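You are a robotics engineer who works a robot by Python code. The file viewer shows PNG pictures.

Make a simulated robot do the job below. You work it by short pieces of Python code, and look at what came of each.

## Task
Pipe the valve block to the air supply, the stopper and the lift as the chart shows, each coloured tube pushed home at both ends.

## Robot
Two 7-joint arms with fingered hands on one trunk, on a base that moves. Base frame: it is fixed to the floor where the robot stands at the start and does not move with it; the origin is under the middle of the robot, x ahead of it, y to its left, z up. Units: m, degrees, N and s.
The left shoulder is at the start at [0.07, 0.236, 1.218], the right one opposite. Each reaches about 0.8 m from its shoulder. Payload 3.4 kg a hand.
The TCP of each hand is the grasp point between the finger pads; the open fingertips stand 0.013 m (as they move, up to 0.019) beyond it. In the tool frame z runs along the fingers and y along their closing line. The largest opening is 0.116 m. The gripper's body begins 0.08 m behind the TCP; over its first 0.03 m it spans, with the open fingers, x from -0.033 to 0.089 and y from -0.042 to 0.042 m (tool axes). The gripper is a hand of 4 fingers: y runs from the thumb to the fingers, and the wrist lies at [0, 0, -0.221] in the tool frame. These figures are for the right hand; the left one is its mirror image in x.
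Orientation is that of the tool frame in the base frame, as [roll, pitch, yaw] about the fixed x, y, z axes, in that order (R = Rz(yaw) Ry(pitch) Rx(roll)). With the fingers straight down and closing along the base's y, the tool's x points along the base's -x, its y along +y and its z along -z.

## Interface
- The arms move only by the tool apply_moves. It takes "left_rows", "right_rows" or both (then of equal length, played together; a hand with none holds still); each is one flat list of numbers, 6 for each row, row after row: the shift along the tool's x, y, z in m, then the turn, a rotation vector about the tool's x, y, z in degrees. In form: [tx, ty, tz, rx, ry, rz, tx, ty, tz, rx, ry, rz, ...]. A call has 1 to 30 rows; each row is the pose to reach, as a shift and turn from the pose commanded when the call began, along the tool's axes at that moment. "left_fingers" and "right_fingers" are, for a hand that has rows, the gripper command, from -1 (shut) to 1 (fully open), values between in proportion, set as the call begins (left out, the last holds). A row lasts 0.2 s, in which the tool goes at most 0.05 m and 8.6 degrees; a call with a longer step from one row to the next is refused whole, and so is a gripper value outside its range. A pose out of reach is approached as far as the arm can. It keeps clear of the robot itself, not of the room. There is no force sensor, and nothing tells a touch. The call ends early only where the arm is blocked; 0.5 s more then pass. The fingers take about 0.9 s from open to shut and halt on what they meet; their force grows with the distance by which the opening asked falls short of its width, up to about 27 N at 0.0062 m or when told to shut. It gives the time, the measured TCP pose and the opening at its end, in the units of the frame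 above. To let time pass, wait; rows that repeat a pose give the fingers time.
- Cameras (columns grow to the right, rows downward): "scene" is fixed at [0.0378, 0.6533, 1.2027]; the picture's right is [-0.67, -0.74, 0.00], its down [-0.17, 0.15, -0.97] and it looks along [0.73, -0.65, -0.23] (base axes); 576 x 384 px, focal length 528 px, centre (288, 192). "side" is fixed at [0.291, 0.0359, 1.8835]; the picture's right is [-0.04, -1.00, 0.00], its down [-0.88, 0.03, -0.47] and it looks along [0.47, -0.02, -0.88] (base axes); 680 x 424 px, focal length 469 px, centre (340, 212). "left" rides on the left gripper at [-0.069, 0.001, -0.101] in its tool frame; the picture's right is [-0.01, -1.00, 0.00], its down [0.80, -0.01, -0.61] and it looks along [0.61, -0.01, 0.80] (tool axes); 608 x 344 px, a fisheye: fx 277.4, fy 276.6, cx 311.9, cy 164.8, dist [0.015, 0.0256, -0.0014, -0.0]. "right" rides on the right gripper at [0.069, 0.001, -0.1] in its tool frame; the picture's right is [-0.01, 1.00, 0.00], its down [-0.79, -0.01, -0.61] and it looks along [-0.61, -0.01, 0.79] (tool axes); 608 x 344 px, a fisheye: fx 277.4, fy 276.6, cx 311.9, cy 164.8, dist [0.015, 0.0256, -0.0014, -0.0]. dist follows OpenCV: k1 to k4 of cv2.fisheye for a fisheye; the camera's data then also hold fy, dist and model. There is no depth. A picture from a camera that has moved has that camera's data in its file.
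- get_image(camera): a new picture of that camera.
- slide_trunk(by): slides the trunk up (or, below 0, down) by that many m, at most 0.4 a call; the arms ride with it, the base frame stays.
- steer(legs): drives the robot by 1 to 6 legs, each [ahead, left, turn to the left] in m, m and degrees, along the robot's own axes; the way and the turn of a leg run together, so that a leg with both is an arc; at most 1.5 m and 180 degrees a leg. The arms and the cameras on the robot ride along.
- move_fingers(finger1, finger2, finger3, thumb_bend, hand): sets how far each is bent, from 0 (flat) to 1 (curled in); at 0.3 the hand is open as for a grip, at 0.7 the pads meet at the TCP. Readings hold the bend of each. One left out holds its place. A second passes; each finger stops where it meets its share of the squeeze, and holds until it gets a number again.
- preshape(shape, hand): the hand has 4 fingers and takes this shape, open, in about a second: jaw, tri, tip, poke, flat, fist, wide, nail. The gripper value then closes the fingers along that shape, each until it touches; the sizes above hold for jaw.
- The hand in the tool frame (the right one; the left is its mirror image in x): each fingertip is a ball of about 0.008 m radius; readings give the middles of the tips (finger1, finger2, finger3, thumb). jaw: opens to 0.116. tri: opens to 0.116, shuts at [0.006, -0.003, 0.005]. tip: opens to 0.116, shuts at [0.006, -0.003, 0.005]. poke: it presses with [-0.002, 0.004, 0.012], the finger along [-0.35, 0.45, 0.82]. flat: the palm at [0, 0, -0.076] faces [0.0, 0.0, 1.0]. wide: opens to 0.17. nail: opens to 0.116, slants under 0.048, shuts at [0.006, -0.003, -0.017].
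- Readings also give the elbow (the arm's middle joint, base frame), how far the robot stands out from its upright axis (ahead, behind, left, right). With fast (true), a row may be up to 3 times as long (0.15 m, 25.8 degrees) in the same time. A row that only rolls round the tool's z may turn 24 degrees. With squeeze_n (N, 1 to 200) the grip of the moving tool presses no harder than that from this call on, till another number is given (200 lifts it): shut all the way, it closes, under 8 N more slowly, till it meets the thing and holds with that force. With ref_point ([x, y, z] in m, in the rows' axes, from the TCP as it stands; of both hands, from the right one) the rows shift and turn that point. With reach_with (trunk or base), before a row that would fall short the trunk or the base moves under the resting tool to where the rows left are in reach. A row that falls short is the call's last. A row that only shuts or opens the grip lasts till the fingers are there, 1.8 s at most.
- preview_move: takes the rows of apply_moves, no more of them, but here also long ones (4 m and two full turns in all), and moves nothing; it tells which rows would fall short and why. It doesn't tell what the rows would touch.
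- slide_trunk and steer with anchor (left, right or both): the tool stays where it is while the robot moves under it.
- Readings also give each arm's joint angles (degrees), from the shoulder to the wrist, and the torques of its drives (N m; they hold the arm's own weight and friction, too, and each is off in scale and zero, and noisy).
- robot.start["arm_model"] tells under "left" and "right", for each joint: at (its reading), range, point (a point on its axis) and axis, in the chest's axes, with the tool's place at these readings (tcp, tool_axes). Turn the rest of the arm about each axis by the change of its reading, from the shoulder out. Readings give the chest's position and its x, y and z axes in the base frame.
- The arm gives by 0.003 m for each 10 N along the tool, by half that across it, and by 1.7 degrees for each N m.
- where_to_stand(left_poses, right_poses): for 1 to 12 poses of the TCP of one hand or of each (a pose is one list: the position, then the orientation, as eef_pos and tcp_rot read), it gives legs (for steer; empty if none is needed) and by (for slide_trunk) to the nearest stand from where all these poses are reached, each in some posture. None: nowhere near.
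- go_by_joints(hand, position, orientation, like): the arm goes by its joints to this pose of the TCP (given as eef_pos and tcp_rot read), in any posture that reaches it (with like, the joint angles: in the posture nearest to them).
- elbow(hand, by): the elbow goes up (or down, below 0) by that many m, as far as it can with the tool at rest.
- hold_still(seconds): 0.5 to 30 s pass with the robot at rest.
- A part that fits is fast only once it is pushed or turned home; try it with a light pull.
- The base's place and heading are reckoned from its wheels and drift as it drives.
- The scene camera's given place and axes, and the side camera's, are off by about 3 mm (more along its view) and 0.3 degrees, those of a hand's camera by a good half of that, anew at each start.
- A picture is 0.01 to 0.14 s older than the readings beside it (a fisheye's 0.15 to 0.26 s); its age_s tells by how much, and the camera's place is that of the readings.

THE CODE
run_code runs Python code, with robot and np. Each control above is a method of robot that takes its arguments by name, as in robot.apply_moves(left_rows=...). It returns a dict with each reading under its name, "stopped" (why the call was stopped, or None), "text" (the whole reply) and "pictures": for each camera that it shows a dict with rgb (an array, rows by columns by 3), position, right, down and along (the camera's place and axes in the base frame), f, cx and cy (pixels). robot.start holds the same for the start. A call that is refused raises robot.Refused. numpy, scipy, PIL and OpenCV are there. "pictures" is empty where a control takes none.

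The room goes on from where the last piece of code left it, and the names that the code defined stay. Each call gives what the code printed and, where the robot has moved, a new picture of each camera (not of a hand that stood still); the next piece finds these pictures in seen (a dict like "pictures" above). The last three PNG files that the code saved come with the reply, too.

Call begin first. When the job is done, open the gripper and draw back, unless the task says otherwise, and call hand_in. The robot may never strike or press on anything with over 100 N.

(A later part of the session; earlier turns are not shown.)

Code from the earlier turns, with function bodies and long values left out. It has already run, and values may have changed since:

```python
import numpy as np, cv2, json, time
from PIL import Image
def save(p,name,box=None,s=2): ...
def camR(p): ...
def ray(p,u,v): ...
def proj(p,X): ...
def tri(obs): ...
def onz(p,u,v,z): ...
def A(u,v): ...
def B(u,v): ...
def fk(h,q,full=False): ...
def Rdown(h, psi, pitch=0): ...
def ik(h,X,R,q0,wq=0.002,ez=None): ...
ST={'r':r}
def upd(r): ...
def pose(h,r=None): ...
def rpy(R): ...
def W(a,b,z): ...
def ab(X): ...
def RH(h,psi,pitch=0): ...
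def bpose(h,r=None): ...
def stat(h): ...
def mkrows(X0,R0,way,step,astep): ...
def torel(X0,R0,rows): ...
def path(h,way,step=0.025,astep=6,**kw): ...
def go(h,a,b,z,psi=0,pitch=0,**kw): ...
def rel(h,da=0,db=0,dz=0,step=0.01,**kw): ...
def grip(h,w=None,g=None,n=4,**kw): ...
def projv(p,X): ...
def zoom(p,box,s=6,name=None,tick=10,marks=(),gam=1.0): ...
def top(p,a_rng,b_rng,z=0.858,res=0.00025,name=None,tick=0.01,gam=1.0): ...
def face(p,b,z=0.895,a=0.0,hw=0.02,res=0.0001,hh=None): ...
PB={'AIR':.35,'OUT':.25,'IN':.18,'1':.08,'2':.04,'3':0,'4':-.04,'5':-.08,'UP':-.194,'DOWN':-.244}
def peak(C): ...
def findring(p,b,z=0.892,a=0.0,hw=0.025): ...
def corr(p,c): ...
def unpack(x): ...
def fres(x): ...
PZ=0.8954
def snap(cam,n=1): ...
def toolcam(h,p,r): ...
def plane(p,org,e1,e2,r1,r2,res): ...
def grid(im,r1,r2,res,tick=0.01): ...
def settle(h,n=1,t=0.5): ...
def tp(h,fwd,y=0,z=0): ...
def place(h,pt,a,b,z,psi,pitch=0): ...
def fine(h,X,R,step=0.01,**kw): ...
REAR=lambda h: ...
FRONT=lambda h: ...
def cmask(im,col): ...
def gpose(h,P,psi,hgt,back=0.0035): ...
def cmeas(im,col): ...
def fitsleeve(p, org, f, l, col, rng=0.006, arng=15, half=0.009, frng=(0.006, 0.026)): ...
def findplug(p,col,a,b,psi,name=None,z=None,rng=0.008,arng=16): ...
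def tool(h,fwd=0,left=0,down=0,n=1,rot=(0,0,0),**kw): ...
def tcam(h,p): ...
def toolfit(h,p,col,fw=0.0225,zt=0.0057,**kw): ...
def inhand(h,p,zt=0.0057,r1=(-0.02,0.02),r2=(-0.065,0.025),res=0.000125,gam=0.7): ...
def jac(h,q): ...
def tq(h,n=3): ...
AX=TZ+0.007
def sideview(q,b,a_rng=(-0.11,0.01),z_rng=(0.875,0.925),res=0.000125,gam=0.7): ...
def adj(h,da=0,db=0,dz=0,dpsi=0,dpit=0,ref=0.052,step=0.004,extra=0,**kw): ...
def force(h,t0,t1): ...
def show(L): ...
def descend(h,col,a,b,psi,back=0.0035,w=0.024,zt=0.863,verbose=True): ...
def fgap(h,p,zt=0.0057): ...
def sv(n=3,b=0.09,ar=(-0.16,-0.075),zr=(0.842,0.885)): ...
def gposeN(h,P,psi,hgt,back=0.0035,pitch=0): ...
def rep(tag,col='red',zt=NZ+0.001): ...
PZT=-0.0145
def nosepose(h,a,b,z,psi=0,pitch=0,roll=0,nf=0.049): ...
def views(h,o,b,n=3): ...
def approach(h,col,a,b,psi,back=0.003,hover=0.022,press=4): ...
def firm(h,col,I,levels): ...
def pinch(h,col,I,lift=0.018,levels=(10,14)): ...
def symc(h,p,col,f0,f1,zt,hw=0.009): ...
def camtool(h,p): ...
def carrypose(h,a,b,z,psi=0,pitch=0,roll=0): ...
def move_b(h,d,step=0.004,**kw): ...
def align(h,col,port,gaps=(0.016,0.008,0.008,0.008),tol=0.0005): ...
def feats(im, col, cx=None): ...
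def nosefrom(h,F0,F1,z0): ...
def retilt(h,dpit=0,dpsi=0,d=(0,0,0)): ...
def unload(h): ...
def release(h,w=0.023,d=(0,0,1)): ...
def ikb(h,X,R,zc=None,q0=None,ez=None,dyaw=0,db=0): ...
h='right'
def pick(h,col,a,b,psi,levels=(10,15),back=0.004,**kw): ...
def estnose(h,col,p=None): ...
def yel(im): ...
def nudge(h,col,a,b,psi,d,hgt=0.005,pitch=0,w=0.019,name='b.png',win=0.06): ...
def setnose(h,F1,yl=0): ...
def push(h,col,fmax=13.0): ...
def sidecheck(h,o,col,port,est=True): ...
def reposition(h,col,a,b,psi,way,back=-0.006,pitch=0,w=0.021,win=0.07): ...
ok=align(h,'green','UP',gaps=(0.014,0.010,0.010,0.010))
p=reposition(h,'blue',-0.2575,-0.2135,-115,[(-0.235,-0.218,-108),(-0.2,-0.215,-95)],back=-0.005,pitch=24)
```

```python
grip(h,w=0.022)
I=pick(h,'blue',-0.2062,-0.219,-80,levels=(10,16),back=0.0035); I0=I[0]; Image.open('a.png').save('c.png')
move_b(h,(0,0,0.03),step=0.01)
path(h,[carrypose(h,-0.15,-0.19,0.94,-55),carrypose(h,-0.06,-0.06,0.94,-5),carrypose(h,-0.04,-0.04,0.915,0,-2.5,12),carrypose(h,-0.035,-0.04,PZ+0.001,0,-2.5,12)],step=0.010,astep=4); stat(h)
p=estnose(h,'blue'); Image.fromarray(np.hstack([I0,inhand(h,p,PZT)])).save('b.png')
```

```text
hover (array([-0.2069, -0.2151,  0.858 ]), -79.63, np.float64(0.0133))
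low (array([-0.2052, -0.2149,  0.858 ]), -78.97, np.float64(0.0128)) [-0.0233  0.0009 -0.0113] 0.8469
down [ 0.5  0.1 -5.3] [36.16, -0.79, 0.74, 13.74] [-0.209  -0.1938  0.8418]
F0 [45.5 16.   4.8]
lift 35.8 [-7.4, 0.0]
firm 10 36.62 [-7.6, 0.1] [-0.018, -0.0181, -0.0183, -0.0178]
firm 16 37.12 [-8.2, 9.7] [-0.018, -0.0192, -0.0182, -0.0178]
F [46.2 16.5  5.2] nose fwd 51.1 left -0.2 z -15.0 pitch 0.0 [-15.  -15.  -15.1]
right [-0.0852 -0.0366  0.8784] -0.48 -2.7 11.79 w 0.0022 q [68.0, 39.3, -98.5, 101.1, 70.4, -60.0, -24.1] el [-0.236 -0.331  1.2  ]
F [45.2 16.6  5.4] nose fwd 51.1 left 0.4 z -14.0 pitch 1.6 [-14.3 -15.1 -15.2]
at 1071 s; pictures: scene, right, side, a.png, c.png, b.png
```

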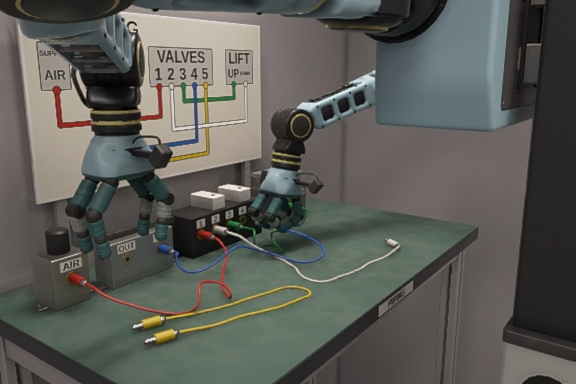

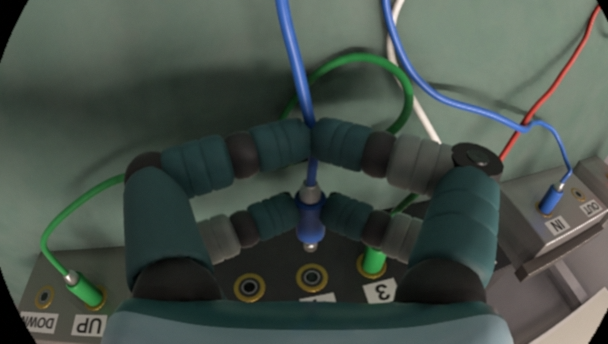

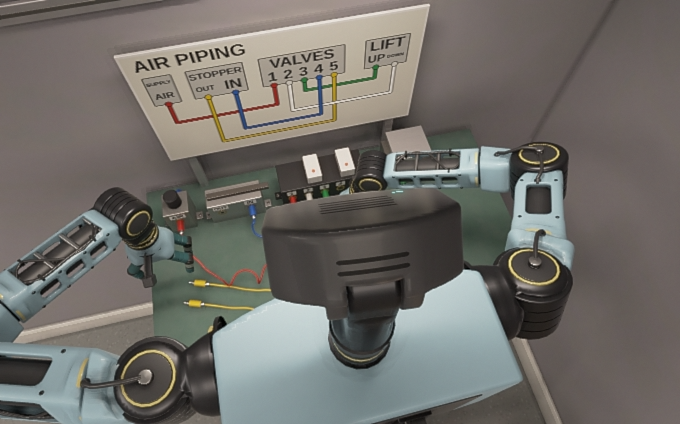

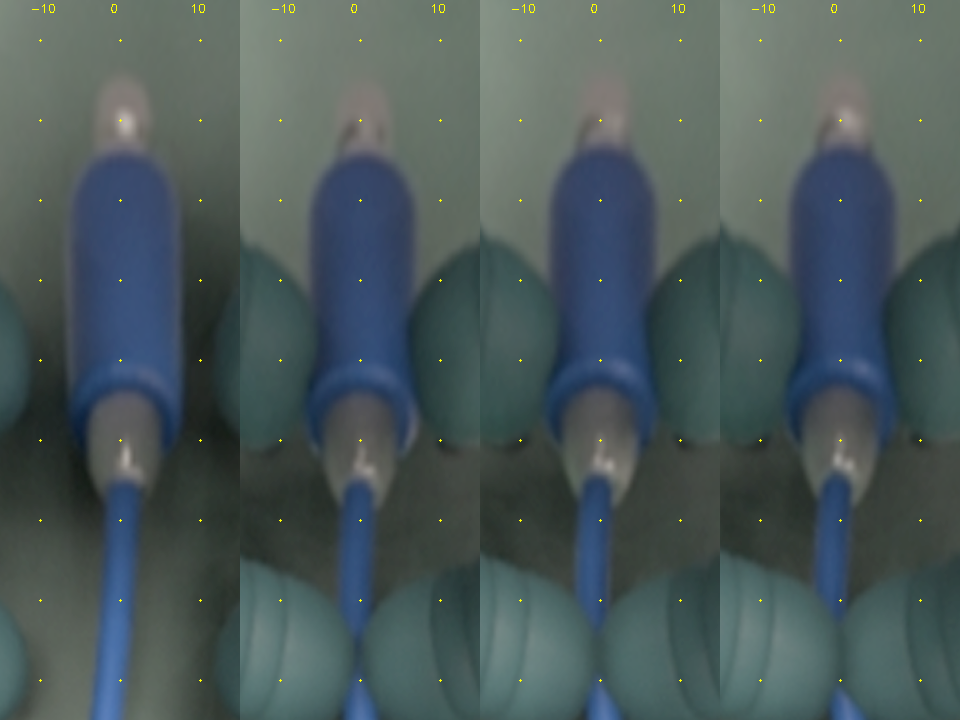

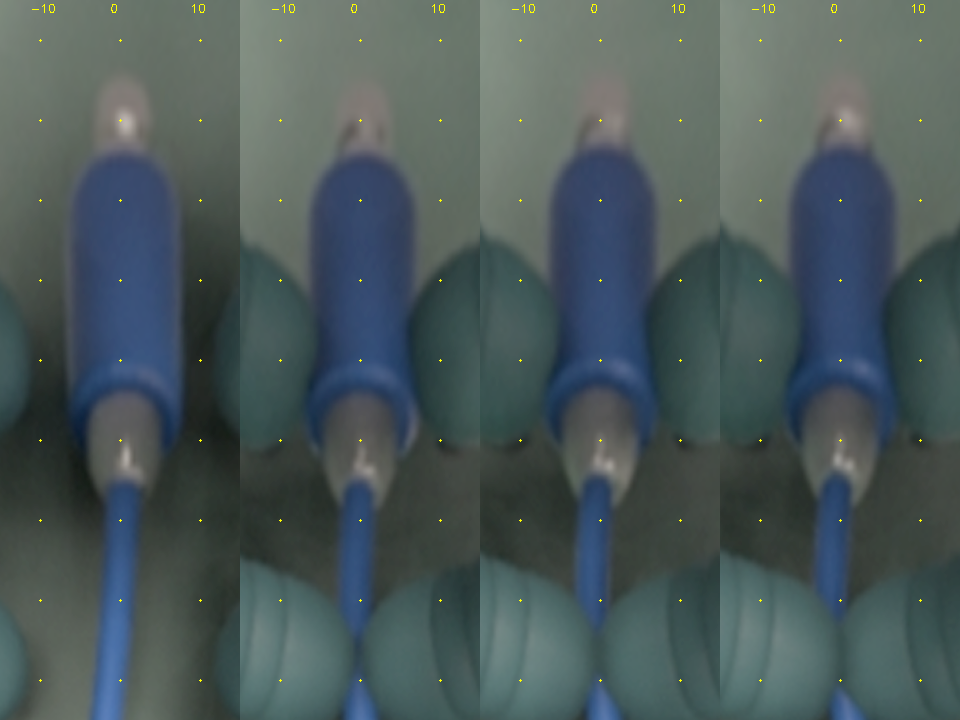

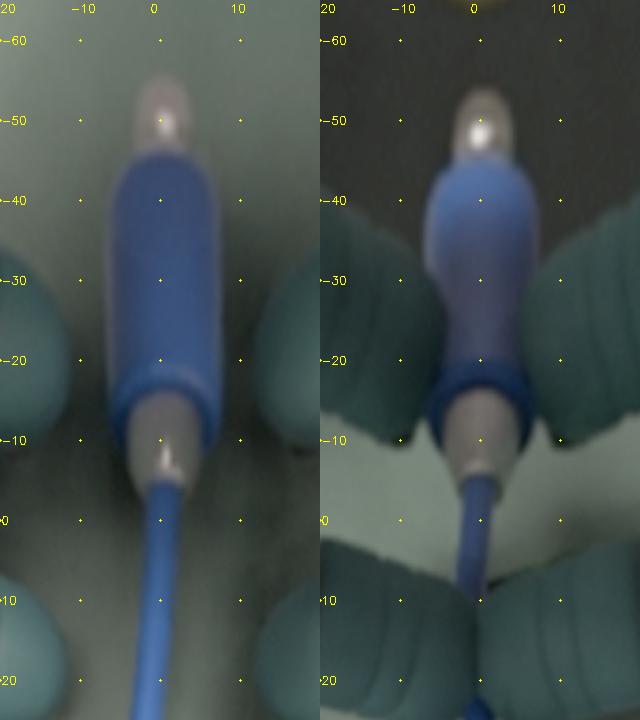

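```python
retilt(h,0.8,1.0,(0.012,0,0))
ok=align(h,'blue','4',gaps=(0.014,0.010,0.010,0.010))
if ok: move_b(h,(0,0.0003,0)); push(h,'blue')
```

```text
nose [-0.0221 -0.0402  0.8955] yl 0.0 w 6.8 ring -0.0406 0.8957 q0.89 err [-0.4  0.2]
nose [-0.0145 -0.04    0.8956] yl 0.3 w 6.8 ring -0.0407 0.8960 q0.86 err [-0.7  0.4]
nose [-0.0112 -0.0409  0.896 ] yl 0.2 w 6.6 ring -0.0399 0.8948 q0.82 err [ 1.  -1.2]
nose [-0.0093 -0.0386  0.8946] yl 0.1 w 6.8 ring -0.0390 0.8958 q0.85 err [-0.4  1.2]
cmd 2.0 depth 2.6 [-0.  -0.4 -0. ]
cmd 5.0 depth 4.2 [ 2.1 -0.9  0.4]
cmd 8.0 depth 7.8 [ 2.1 -0.4  0.4]
cmd 11.0 depth 9.5 [ 5.  -0.5  0.4]
cmd 14.0 depth 10.4 [8.4 0.1 0.8]
cmd 17.0 depth 15.9 [ 6.3 -0.   0.4]
cmd 19.0 depth 16.3 [ 9.4 -0.4  0.6]
cmd 21.0 depth 16.6 [11.3 -1.2  1.1]
at 1098 s; pictures: scene, right, side, a.png
```

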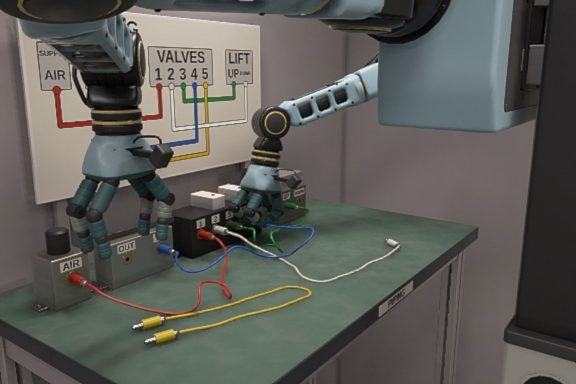

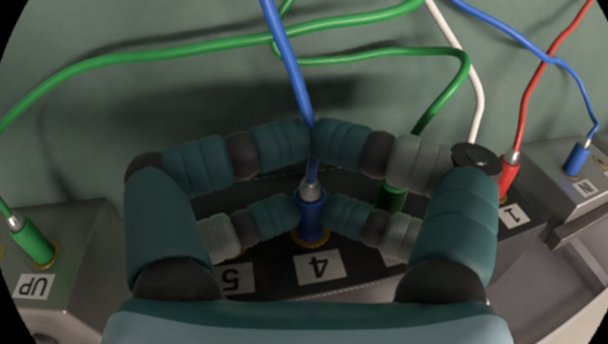

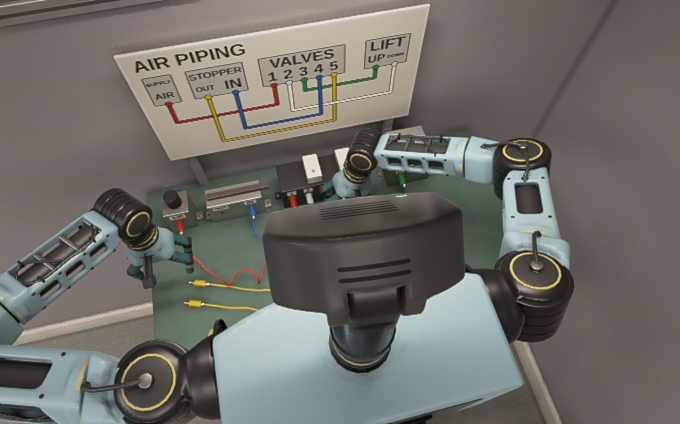

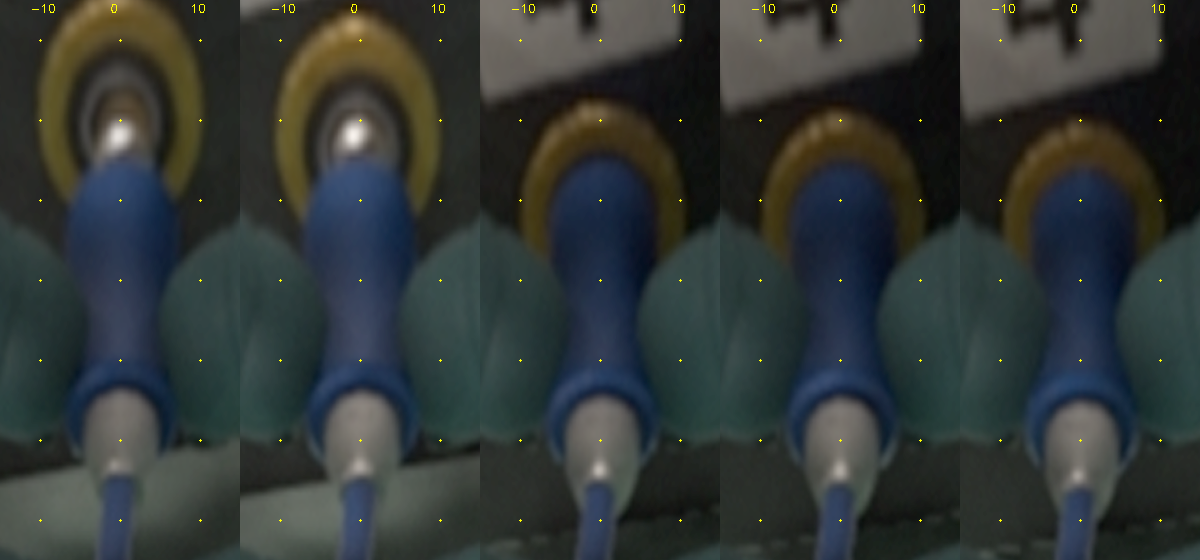

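```python
release(h,0.021,(0,-0.15,0.99)); p=settle(h,2); Image.fromarray(zoom(p,(240,130,440,240),4)).save('c.png')
path(h,[(W(-0.15,-0.12,0.95),RH(h,0)),(W(-0.27,-0.19,0.915),RH(h,-25))]); stat(h)
p=reposition(h,'white',-0.276,-0.186,-25,[(-0.26,-0.2,-55),(-0.235,-0.215,-75)],back=-0.004)
```

```text
unloaded [ 1.6  0.1 -0.7]
OFF [-0.265  -0.1836  0.915 ] [-0.27  -0.19   0.915] t: 1108.3
left_eef_pos: [0.6631, 0.3707, 0.9905]
left_tcp_rot: [-180.0, 0.0, 11.1]
left_gripper_width: 0.0707
left_shape: jaw
left_bend: [0.46, 0.46, 0.46, 0.45]
left_fingertips: [[-0.0191, 0.0431, 0.0052], [0.0189, 0.0437, 0.0053], [0.0197, -0.0441, 0.0056], [-0.0188, -0.0426, 0.0043]]
left_joint angles: [93.5, 80.1, -109.1, 126.0, 81.0, -77.0, -43.7]
left_joint torques: [5.74, 0.96, 3.29, 0.39, 0.01, 0.2, -0.18]
left_elbow: [0.4033, 0.5162, 1.2863]
right_eef_pos: [0.6575, -0.1843, 0.915]
right
right [-0.265  -0.1836  0.915 ] -23.48 0.2 -0.0 w 0.0213 q [67.6, 78.6, -107.7, 143.5, 54.2, -71.3, 5.1] el [-0.378 -0.447  1.249]
OFF [-0.2692 -0.183   0.9134] [-0.2896 -0.1797  0.8658] t: 1109.9
left_eef_pos: [0.6626, 0.3705, 0.9908]
left_tcp_rot: [-180.0, -0.1, 11.1]
left_gripper_width: 0.0707
left_shape: jaw
left_bend: [0.46, 0.46, 0.46, 0.45]
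left_fingertips: [[-0.0191, 0.0431, 0.0052], [0.0189, 0.0437, 0.0053], [0.0197, -0.0441, 0.0056], [-0.0188, -0.0426, 0.0043]]
left_joint angles: [93.5, 80.2, -109.1, 126.0, 81.0, -77.0, -43.7]
left_joint torques: [5.47, 0.71, 3.18, -0.09, 0.01, 0.24, -0.19]
left_elbow: [0.4033, 0.5162, 1.2863]
right_eef_pos: [0.6533, -0.1845, 0.9134]
r
(array([-0.2743, -0.1858,  0.858 ]), -28.46, np.float64(0.0142))
down [-0.4 -0.6 -3.5] 0.0018
at 1134 s; pictures: scene, right, side, c.png, a.png, b.png
```

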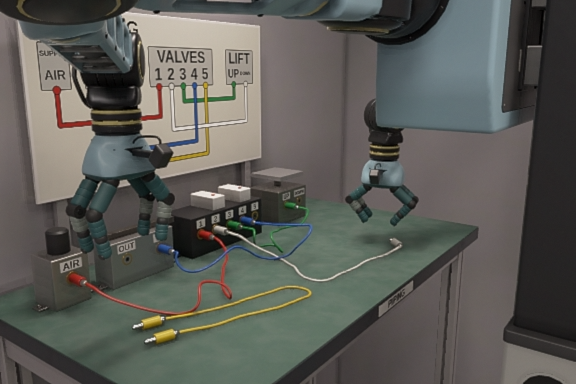

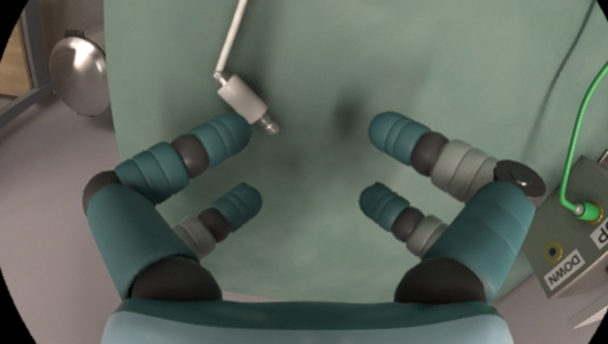

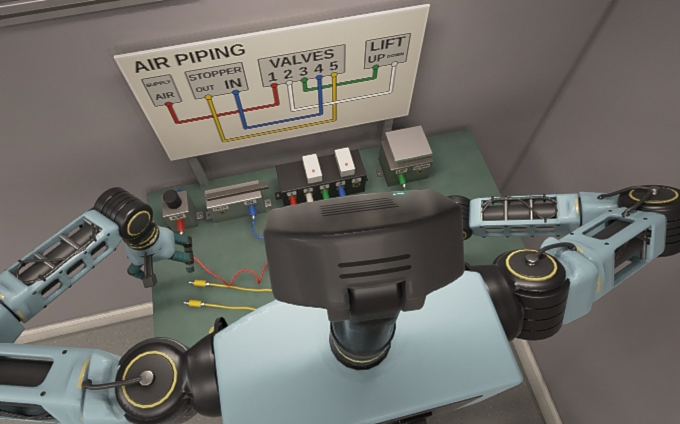

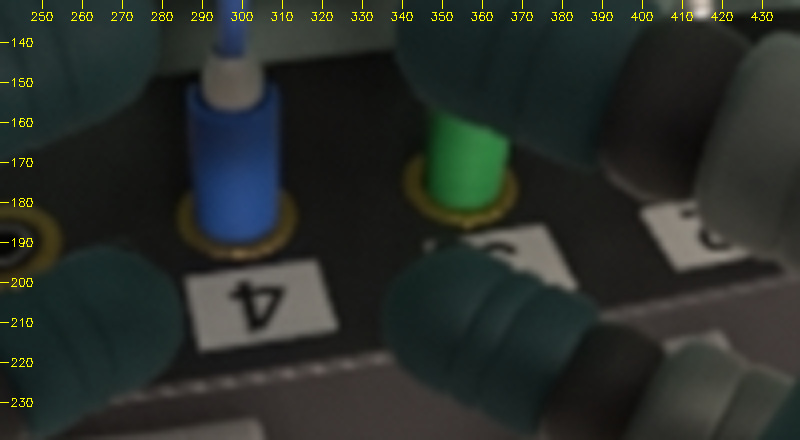

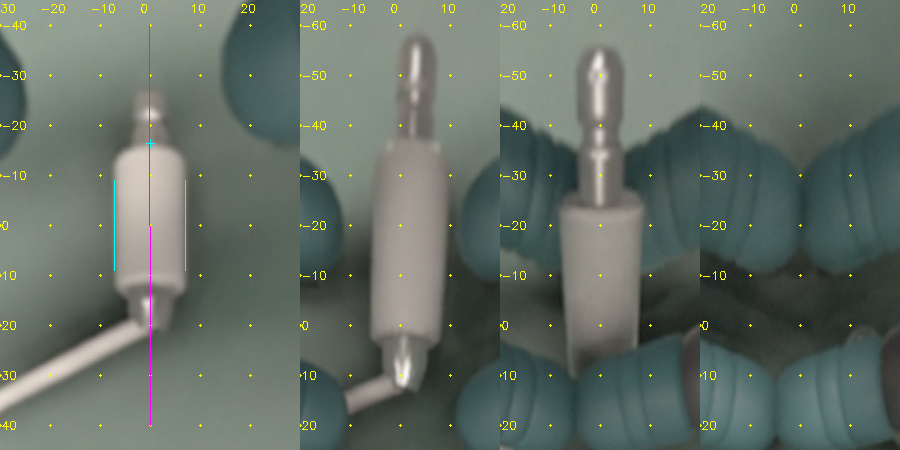

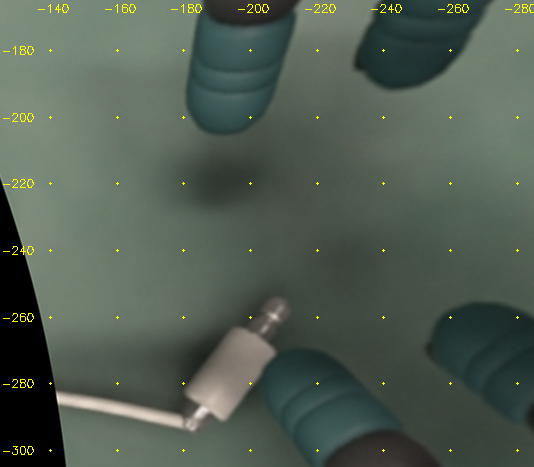

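```python
_path=path
def path(h,way,**kw):
    if not _path(h,way,**kw): raise RuntimeError('fell short')
    return True
stat(h); print(ST['r']['chest position'])
upd(robot.slide_trunk(by=0.07,anchor='both')); stat(h); print(ST['r']['chest position'])
print(ikb(h,*gposeN(h,(-0.277,-0.194),-35,0.05,-0.004)),ikb(h,*gposeN(h,(-0.277,-0.194),-35,0.0,-0.004)))
grip(h,w=0.021)
path(h,[gposeN(h,(-0.277,-0.194),-35,0.045,-0.004),gposeN(h,(-0.277,-0.194),-35,0.024,-0.004)],step=0.015); stat(h); p=settle(h,2); print(findplug(p,'white',-0.277,-0.194,-35,'a.png'))
```

```text
right [-0.2403 -0.1966  0.8922] -75.38 0.1 0.6 w 0.0496 q [60.4, 77.0, -101.3, 136.4, 53.9, -68.4, 52.5] el [-0.373 -0.442  1.242]
[0.3653, -0.0022, 1.2876]
right [-0.2403 -0.1968  0.892 ] -75.38 -0.1 0.4 w 0.0496 q [57.1, 68.7, -108.7, 124.7, 46.7, -59.7, 55.8] el [-0.35  -0.43   1.285]
[0.3642, -0.0027, 1.3582]
(array([  59.,   69., -117.,  131.,   38.,  -60.,   25.]), np.float64(0.0), np.float64(0.0), array([-0.352, -0.429,  1.285])) (array([  55.,   62., -120.,  121.,   35.,  -54.,   28.]), np.float64(0.0), np.float64(0.0), array([-0.333, -0.413,  1.261]))
right [-0.2887 -0.1847  0.8654] -34.58 -0.1 0.2 w 0.0215 q [56.5, 66.1, -118.5, 126.7, 35.6, -57.3, 26.3] el [-0.34  -0.421  1.27 ]
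(array([-0.2795, -0.1942,  0.858 ]), -36.91, np.float64(0.0144))
at 1140 s; pictures: scene, right, side, a.png
```

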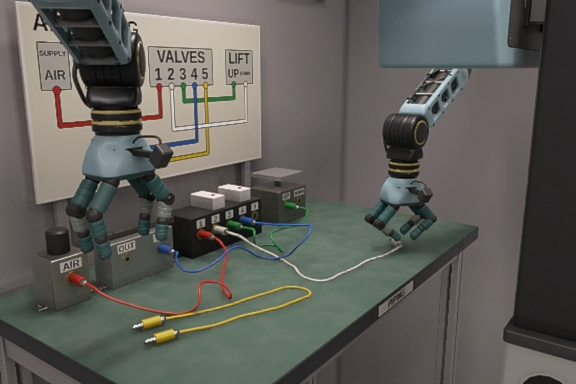

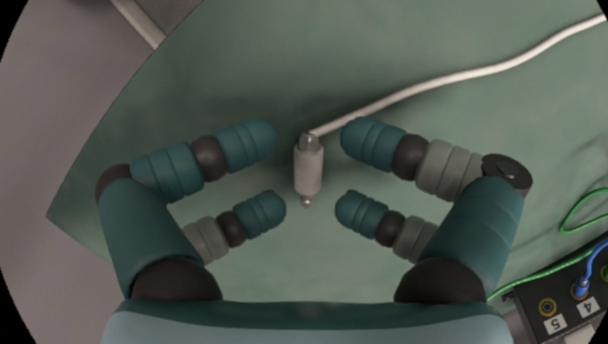

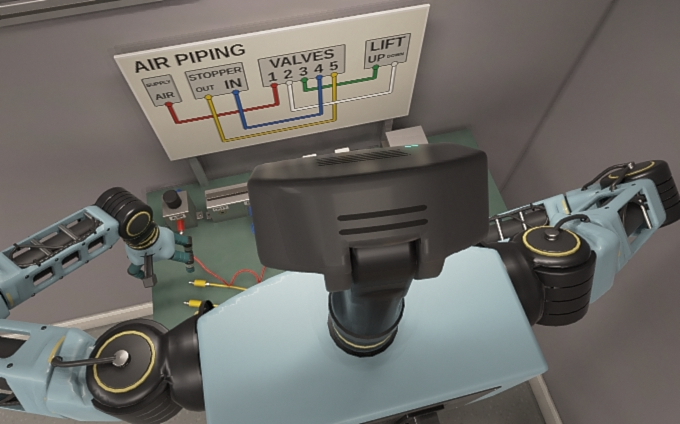

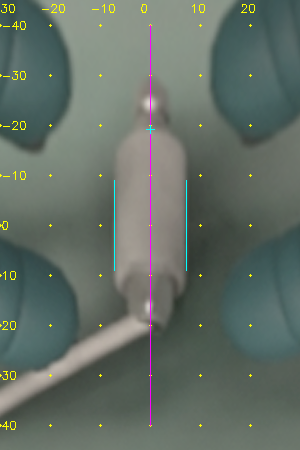

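```python
p=reposition(h,'white',-0.2795,-0.1942,-37,[(-0.26,-0.205,-55),(-0.235,-0.22,-75)],back=-0.002,pitch=20)
```

```text
(array([-0.2777, -0.1939,  0.858 ]), -37.0, np.float64(0.0144))
down [-0.5  0.7 -3.4] 0.001
at 1165 s; pictures: scene, right, side, a.png, b.png
```

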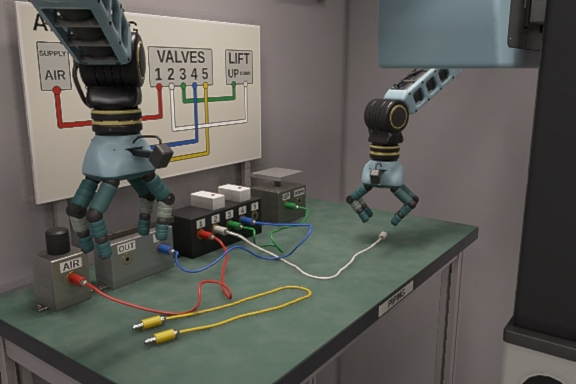

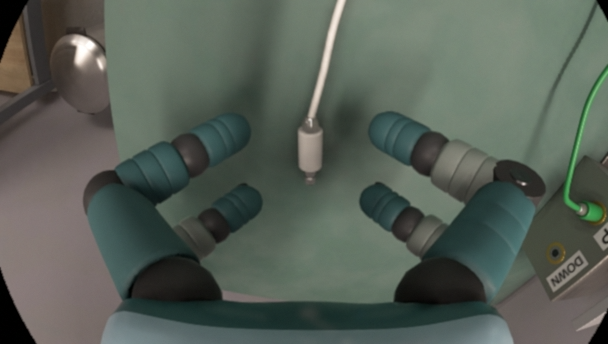

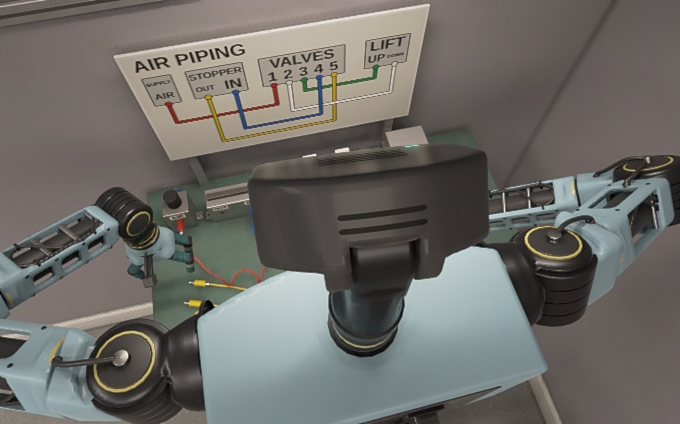

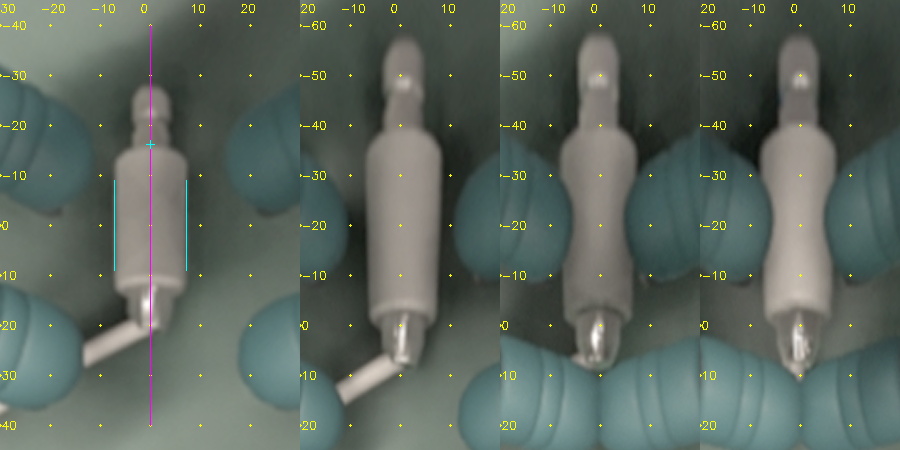

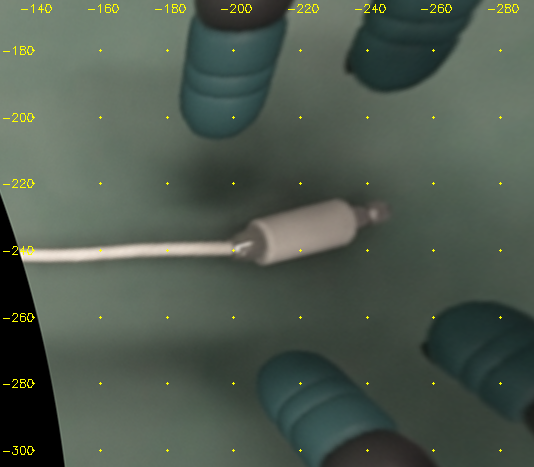

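```python
grip(h,w=0.022)
I=pick(h,'white',-0.234,-0.221,-75,levels=(10,16),back=0.0025); I0=I[0]
setnose(h,(45.5,16.2,5)) if False else None
ST['nose']=tp(h,0.051,0,-0.014)
move_b(h,(0,0,0.03),step=0.01)
path(h,[carrypose(h,-0.15,-0.255,0.92,-45),carrypose(h,-0.06,-0.25,0.91,-5),carrypose(h,-0.03,PB['DOWN'],PZ,0,-2.5)],step=0.010,astep=4); stat(h)
p=settle(h,3); Image.fromarray(np.hstack([I0,inhand(h,p,PZT)])).save('b.png')
```

```text
hover (array([-0.2343, -0.219 ,  0.858 ]), -75.76, np.float64(0.0143))
low (array([-0.2341, -0.2198,  0.858 ]), -75.76, np.float64(0.0144)) [-0.0228 -0.0009 -0.0112] 0.8463
down [-2.6 -1.6 -5.5] [33.86, -0.7, 0.0, 14.6] [-0.2394 -0.1993  0.8421]
F0 [43.5 13.7  6.5]
lift 34.19 [-6.4, 6.0]
firm 10 33.99 [-6.1, 5.8] [-0.0184, -0.018, -0.018, -0.017]
firm 16 34.73 [-5.7, 5.4] [-0.0184, -0.0183, -0.0192, -0.0183]
F [47.5 14.4  6.7] nose fwd 49.2 left -0.3 z -18.1 pitch -4.7 [-17.2 -15.1 -14.8]
right [-0.0799 -0.2487  0.88  ] -0.08 -2.8 0.0 w 0.0 q [70.9, 55.3, -112.2, 91.8, 72.6, -51.2, -44.5] el [-0.282 -0.389  1.288]
at 1191 s; pictures: scene, right, side, a.png, b.png
```

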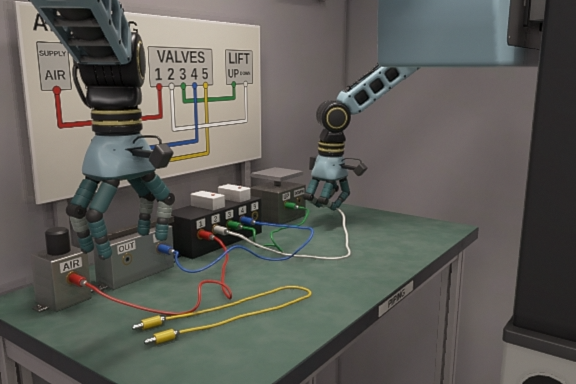

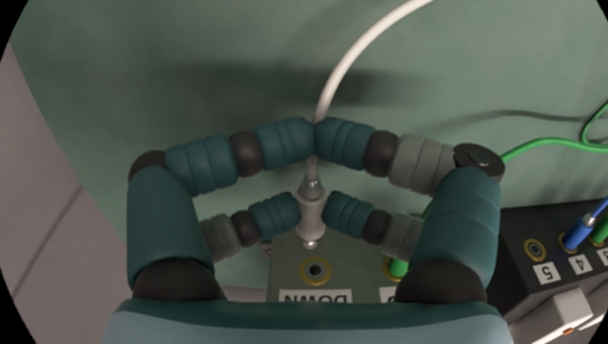

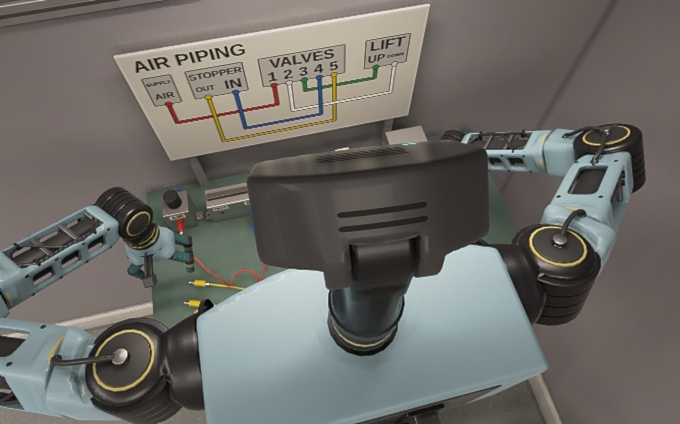

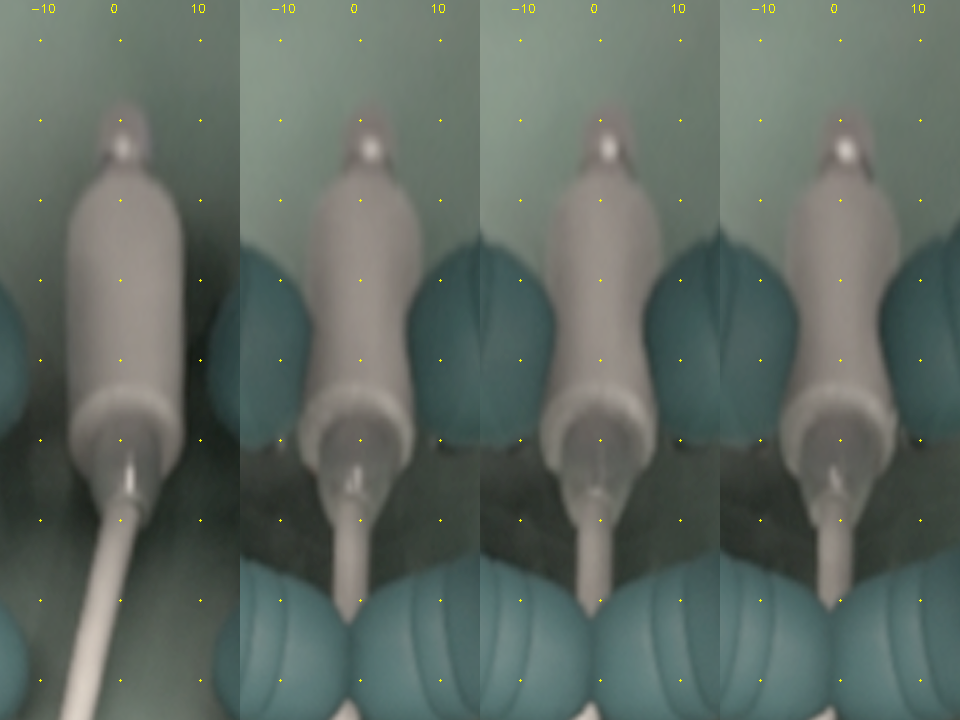

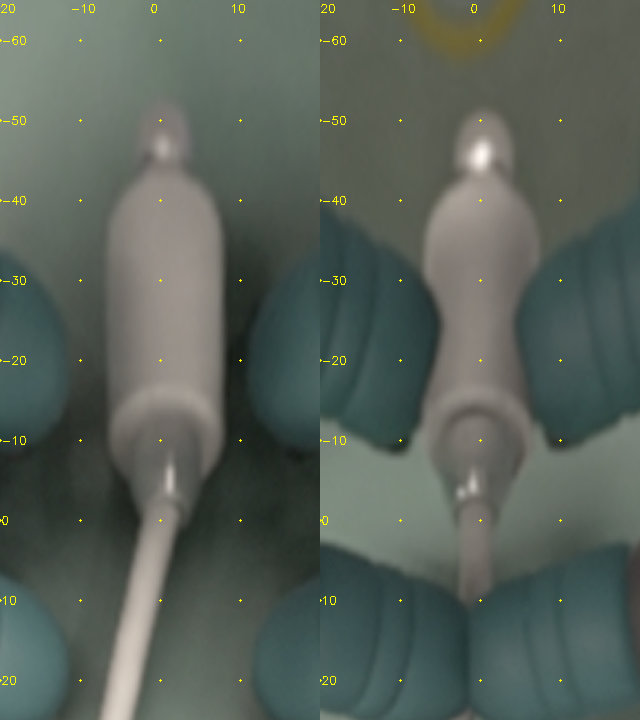

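```python
h='right'
ST['F0']=np.array([43.0,13.7,2.0])*1e-3; setnose(h,(41.9,14.0,2.4),-0.5)
retilt(h,0.3,1.5,(0.006,0,0))
stat(h)
ok=align(h,'white','DOWN',gaps=(0.016,0.011,0.010,0.010)); print(ok)
p=ST['p']; Image.fromarray(inhand(h,p,PZT)).save('a.png'); Image.fromarray(p['rgb']).resize((1216,688)).save('b.png')
```

```text
nose [-0.0488 -0.0005 -0.0133] pitch 2.2
right [-0.0732 -0.2489  0.8789] 1.22 -2.4 0.1 w 0.0 q [70.9, 54.5, -111.8, 90.0, 74.3, -51.3, -47.7] el [-0.282 -0.388  1.29 ]
nose [-0.0226 -0.2494  0.8958] yl -0.3 w 7.1 ring -0.2475 0.8957 q0.88 err [ 1.9 -0.1]
nose [-0.0172 -0.2454  0.8952] yl -0.3 w 7.1 ring -0.2452 0.8954 q0.88 err [0.2 0.2]
nose [-0.0099 -0.2458  0.8962] yl -0.3 w 7.1 ring -0.2455 0.8952 q0.83 err [ 0.3 -1.1]
nose [-0.0097 -0.2447  0.8952] yl -0.3 w 7.1 ring -0.2452 0.8960 q0.82 err [-0.5  0.8]
True
at 1197 s; pictures: scene, right, side, a.png, b.png
```

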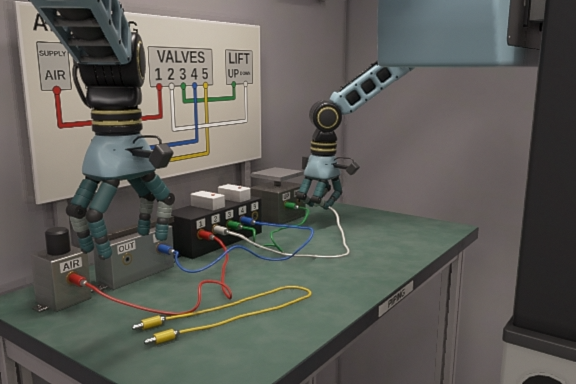

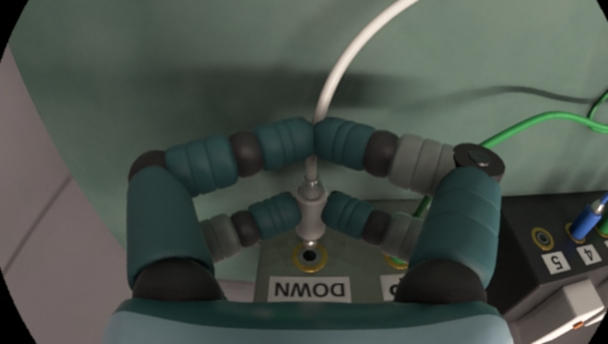

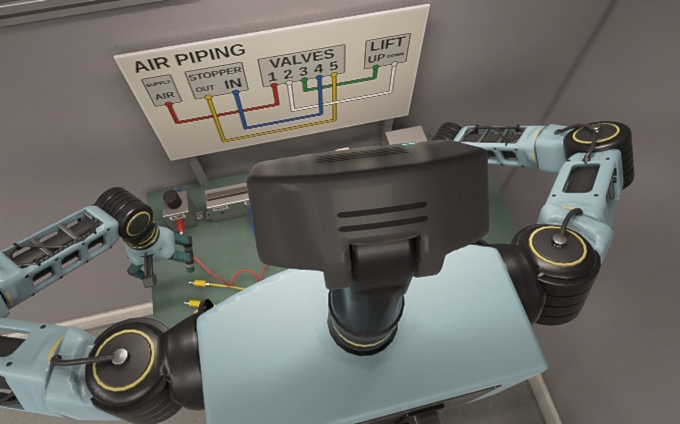

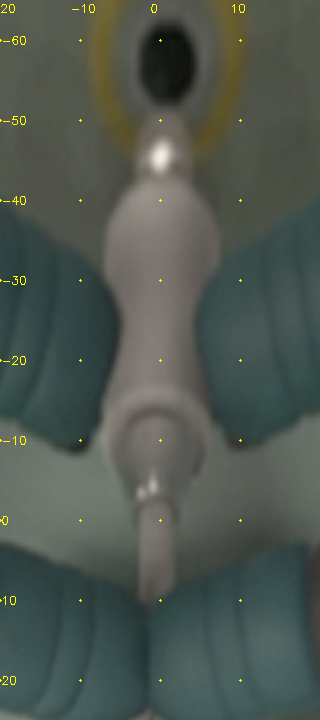

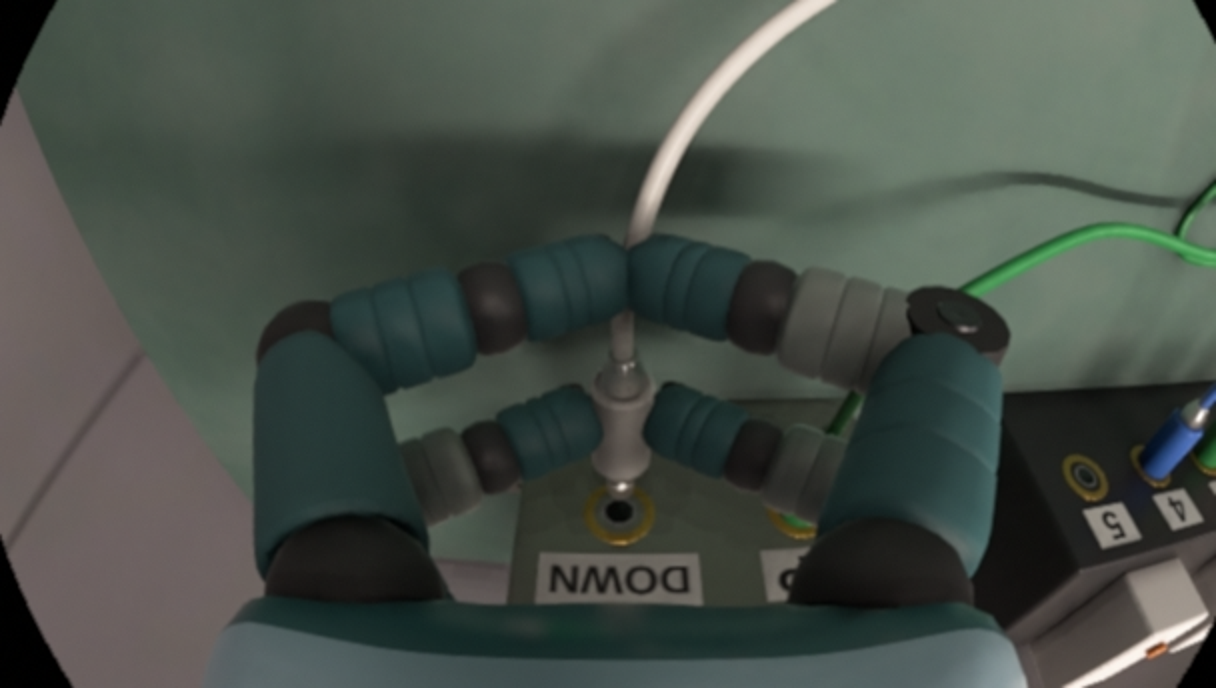

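```python
push(h,'white')
stat(h)
```

```text
cmd 2.0 depth 1.2 [ 0.1 -0.2  0.5]
cmd 5.0 depth 3.6 [ 0.8 -0.4  0.5]
cmd 8.0 depth 6.3 [ 3.2 -0.2  0.8]
cmd 11.0 depth 9.5 [3.7 0.  0.9]
cmd 14.0 depth 11.4 [ 6.6 -0.1  0.6]
cmd 17.0 depth 11.3 [9.9 0.4 0.5]
cmd 20.0 depth 16.1 [8.2 0.7 0. ]
cmd 22.0 depth 16.3 [10.   1.3  0.5]
right [-0.0331 -0.2462  0.8798] 1.32 -2.5 0.0 w 0.0 q [69.8, 47.6, -108.6, 78.2, 80.1, -52.6, -54.8] el [-0.26  -0.368  1.28 ]
at 1218 s; pictures: scene, right, side, a.png
```

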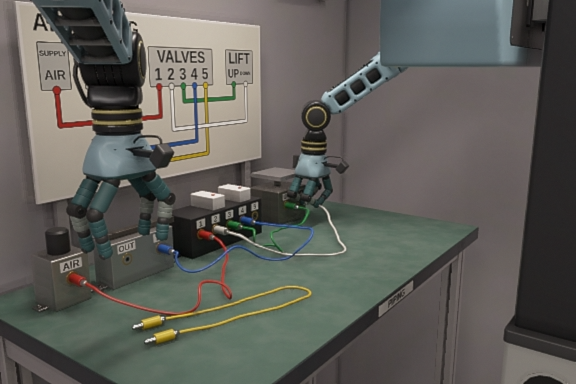

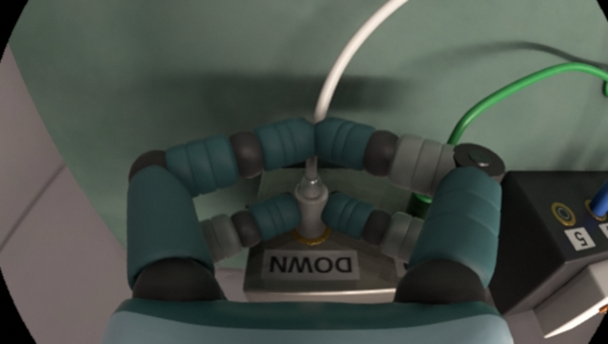

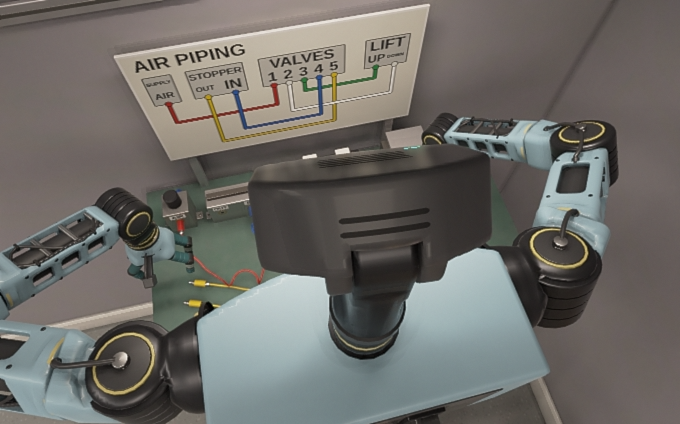

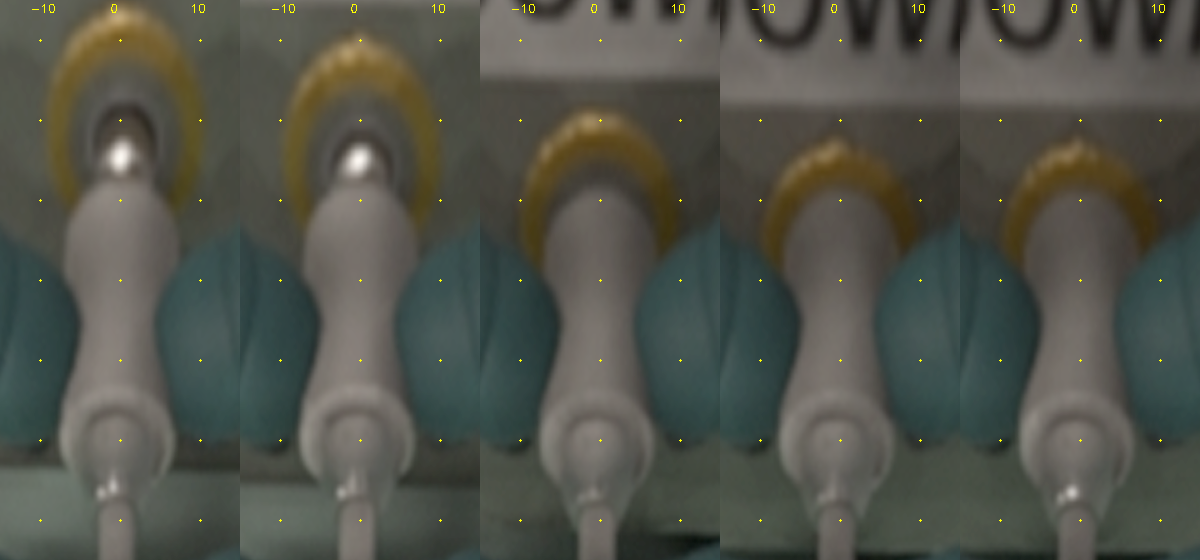

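```python
release(h,0.023)
p=settle(h,2); Image.fromarray(p['rgb']).resize((1216,688)).save('a.png')
stat('right'); stat('left')
```

```text
unloaded [0.5 0.5 1.1]
right [-0.0543 -0.2459  0.9347] 1.22 -2.4 0.1 w 0.0235 q [77.8, 57.0, -110.1, 94.2, 78.2, -58.5, -49.3] el [-0.284 -0.397  1.313]
left [-0.149   0.3587  0.9912] -0.48 -0.1 0.0 w 0.0707 q [85.8, 75.7, -113.5, 120.9, 73.9, -67.1, -41.8] el [-0.354  0.548  1.339]
at 1227 s; pictures: scene, right, side, a.png
```

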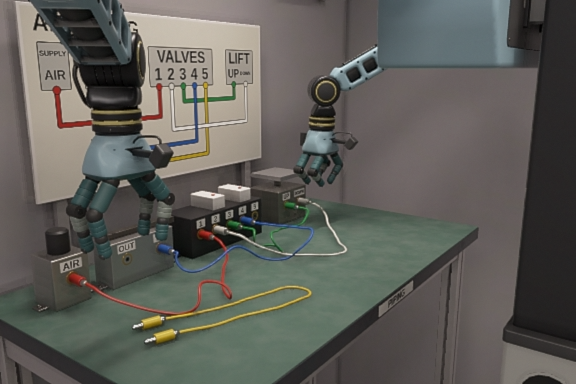

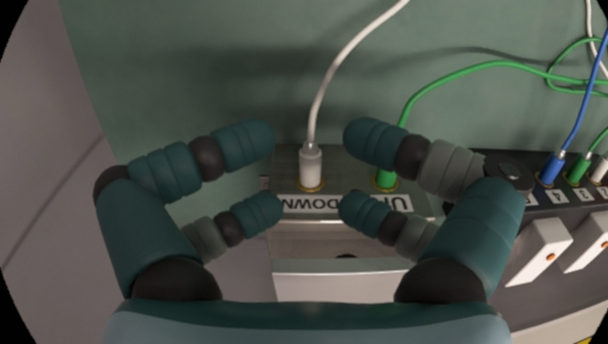

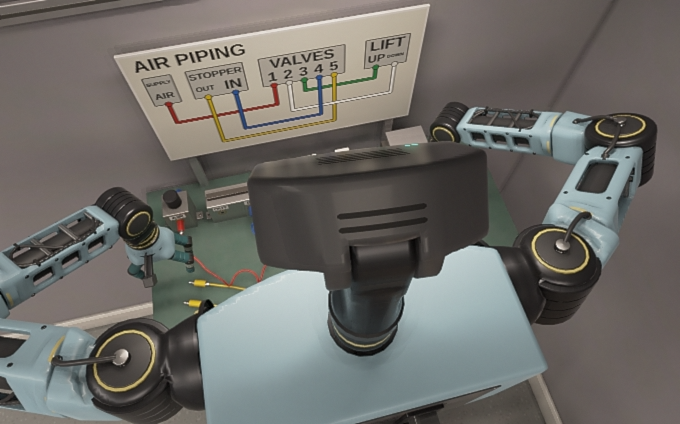

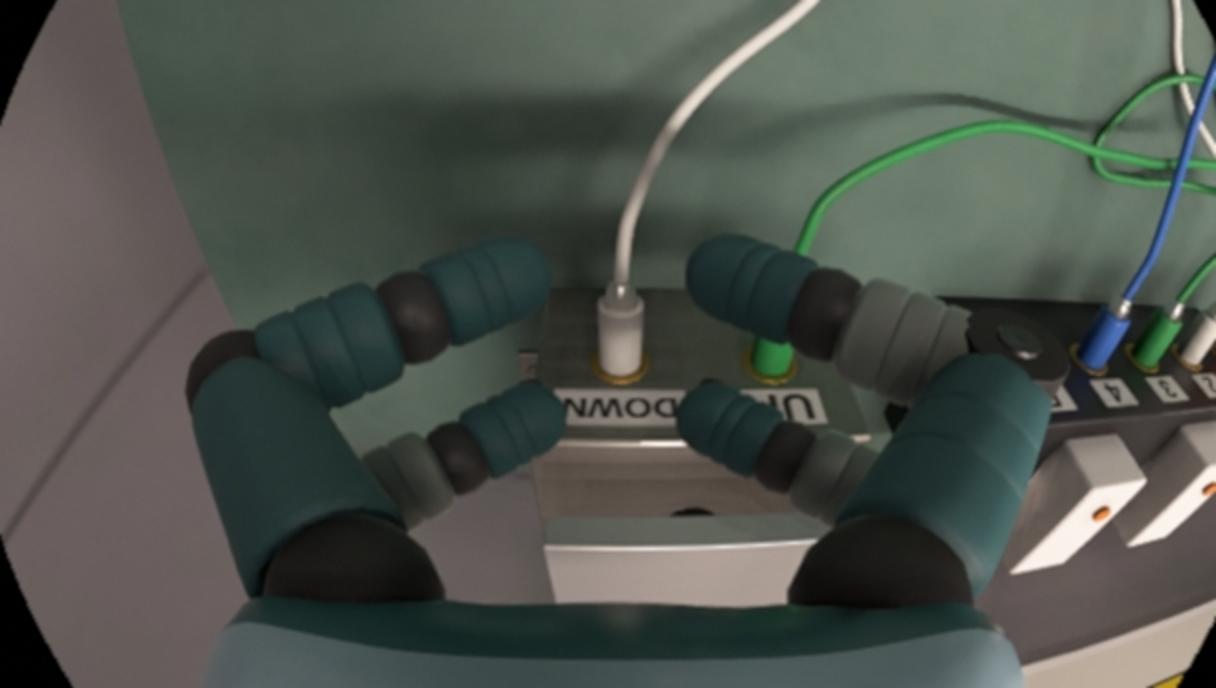

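```python
go('right',-0.13,-0.28,1.0,0,0)
p=snap('left',2)
top(p,(-0.36,0.02),(0.0,0.45),AX,0.0005,'a.png')
stat('right')
```

```text
right [-0.1305 -0.2815  1.    ] 0.12 0.0 -0.2 w 0.0235 q [83.6, 77.2, -108.2, 115.6, 77.3, -68.8, -49.0] el [-0.364 -0.445  1.338]
at 1228 s; pictures: scene, right, side, a.png
```

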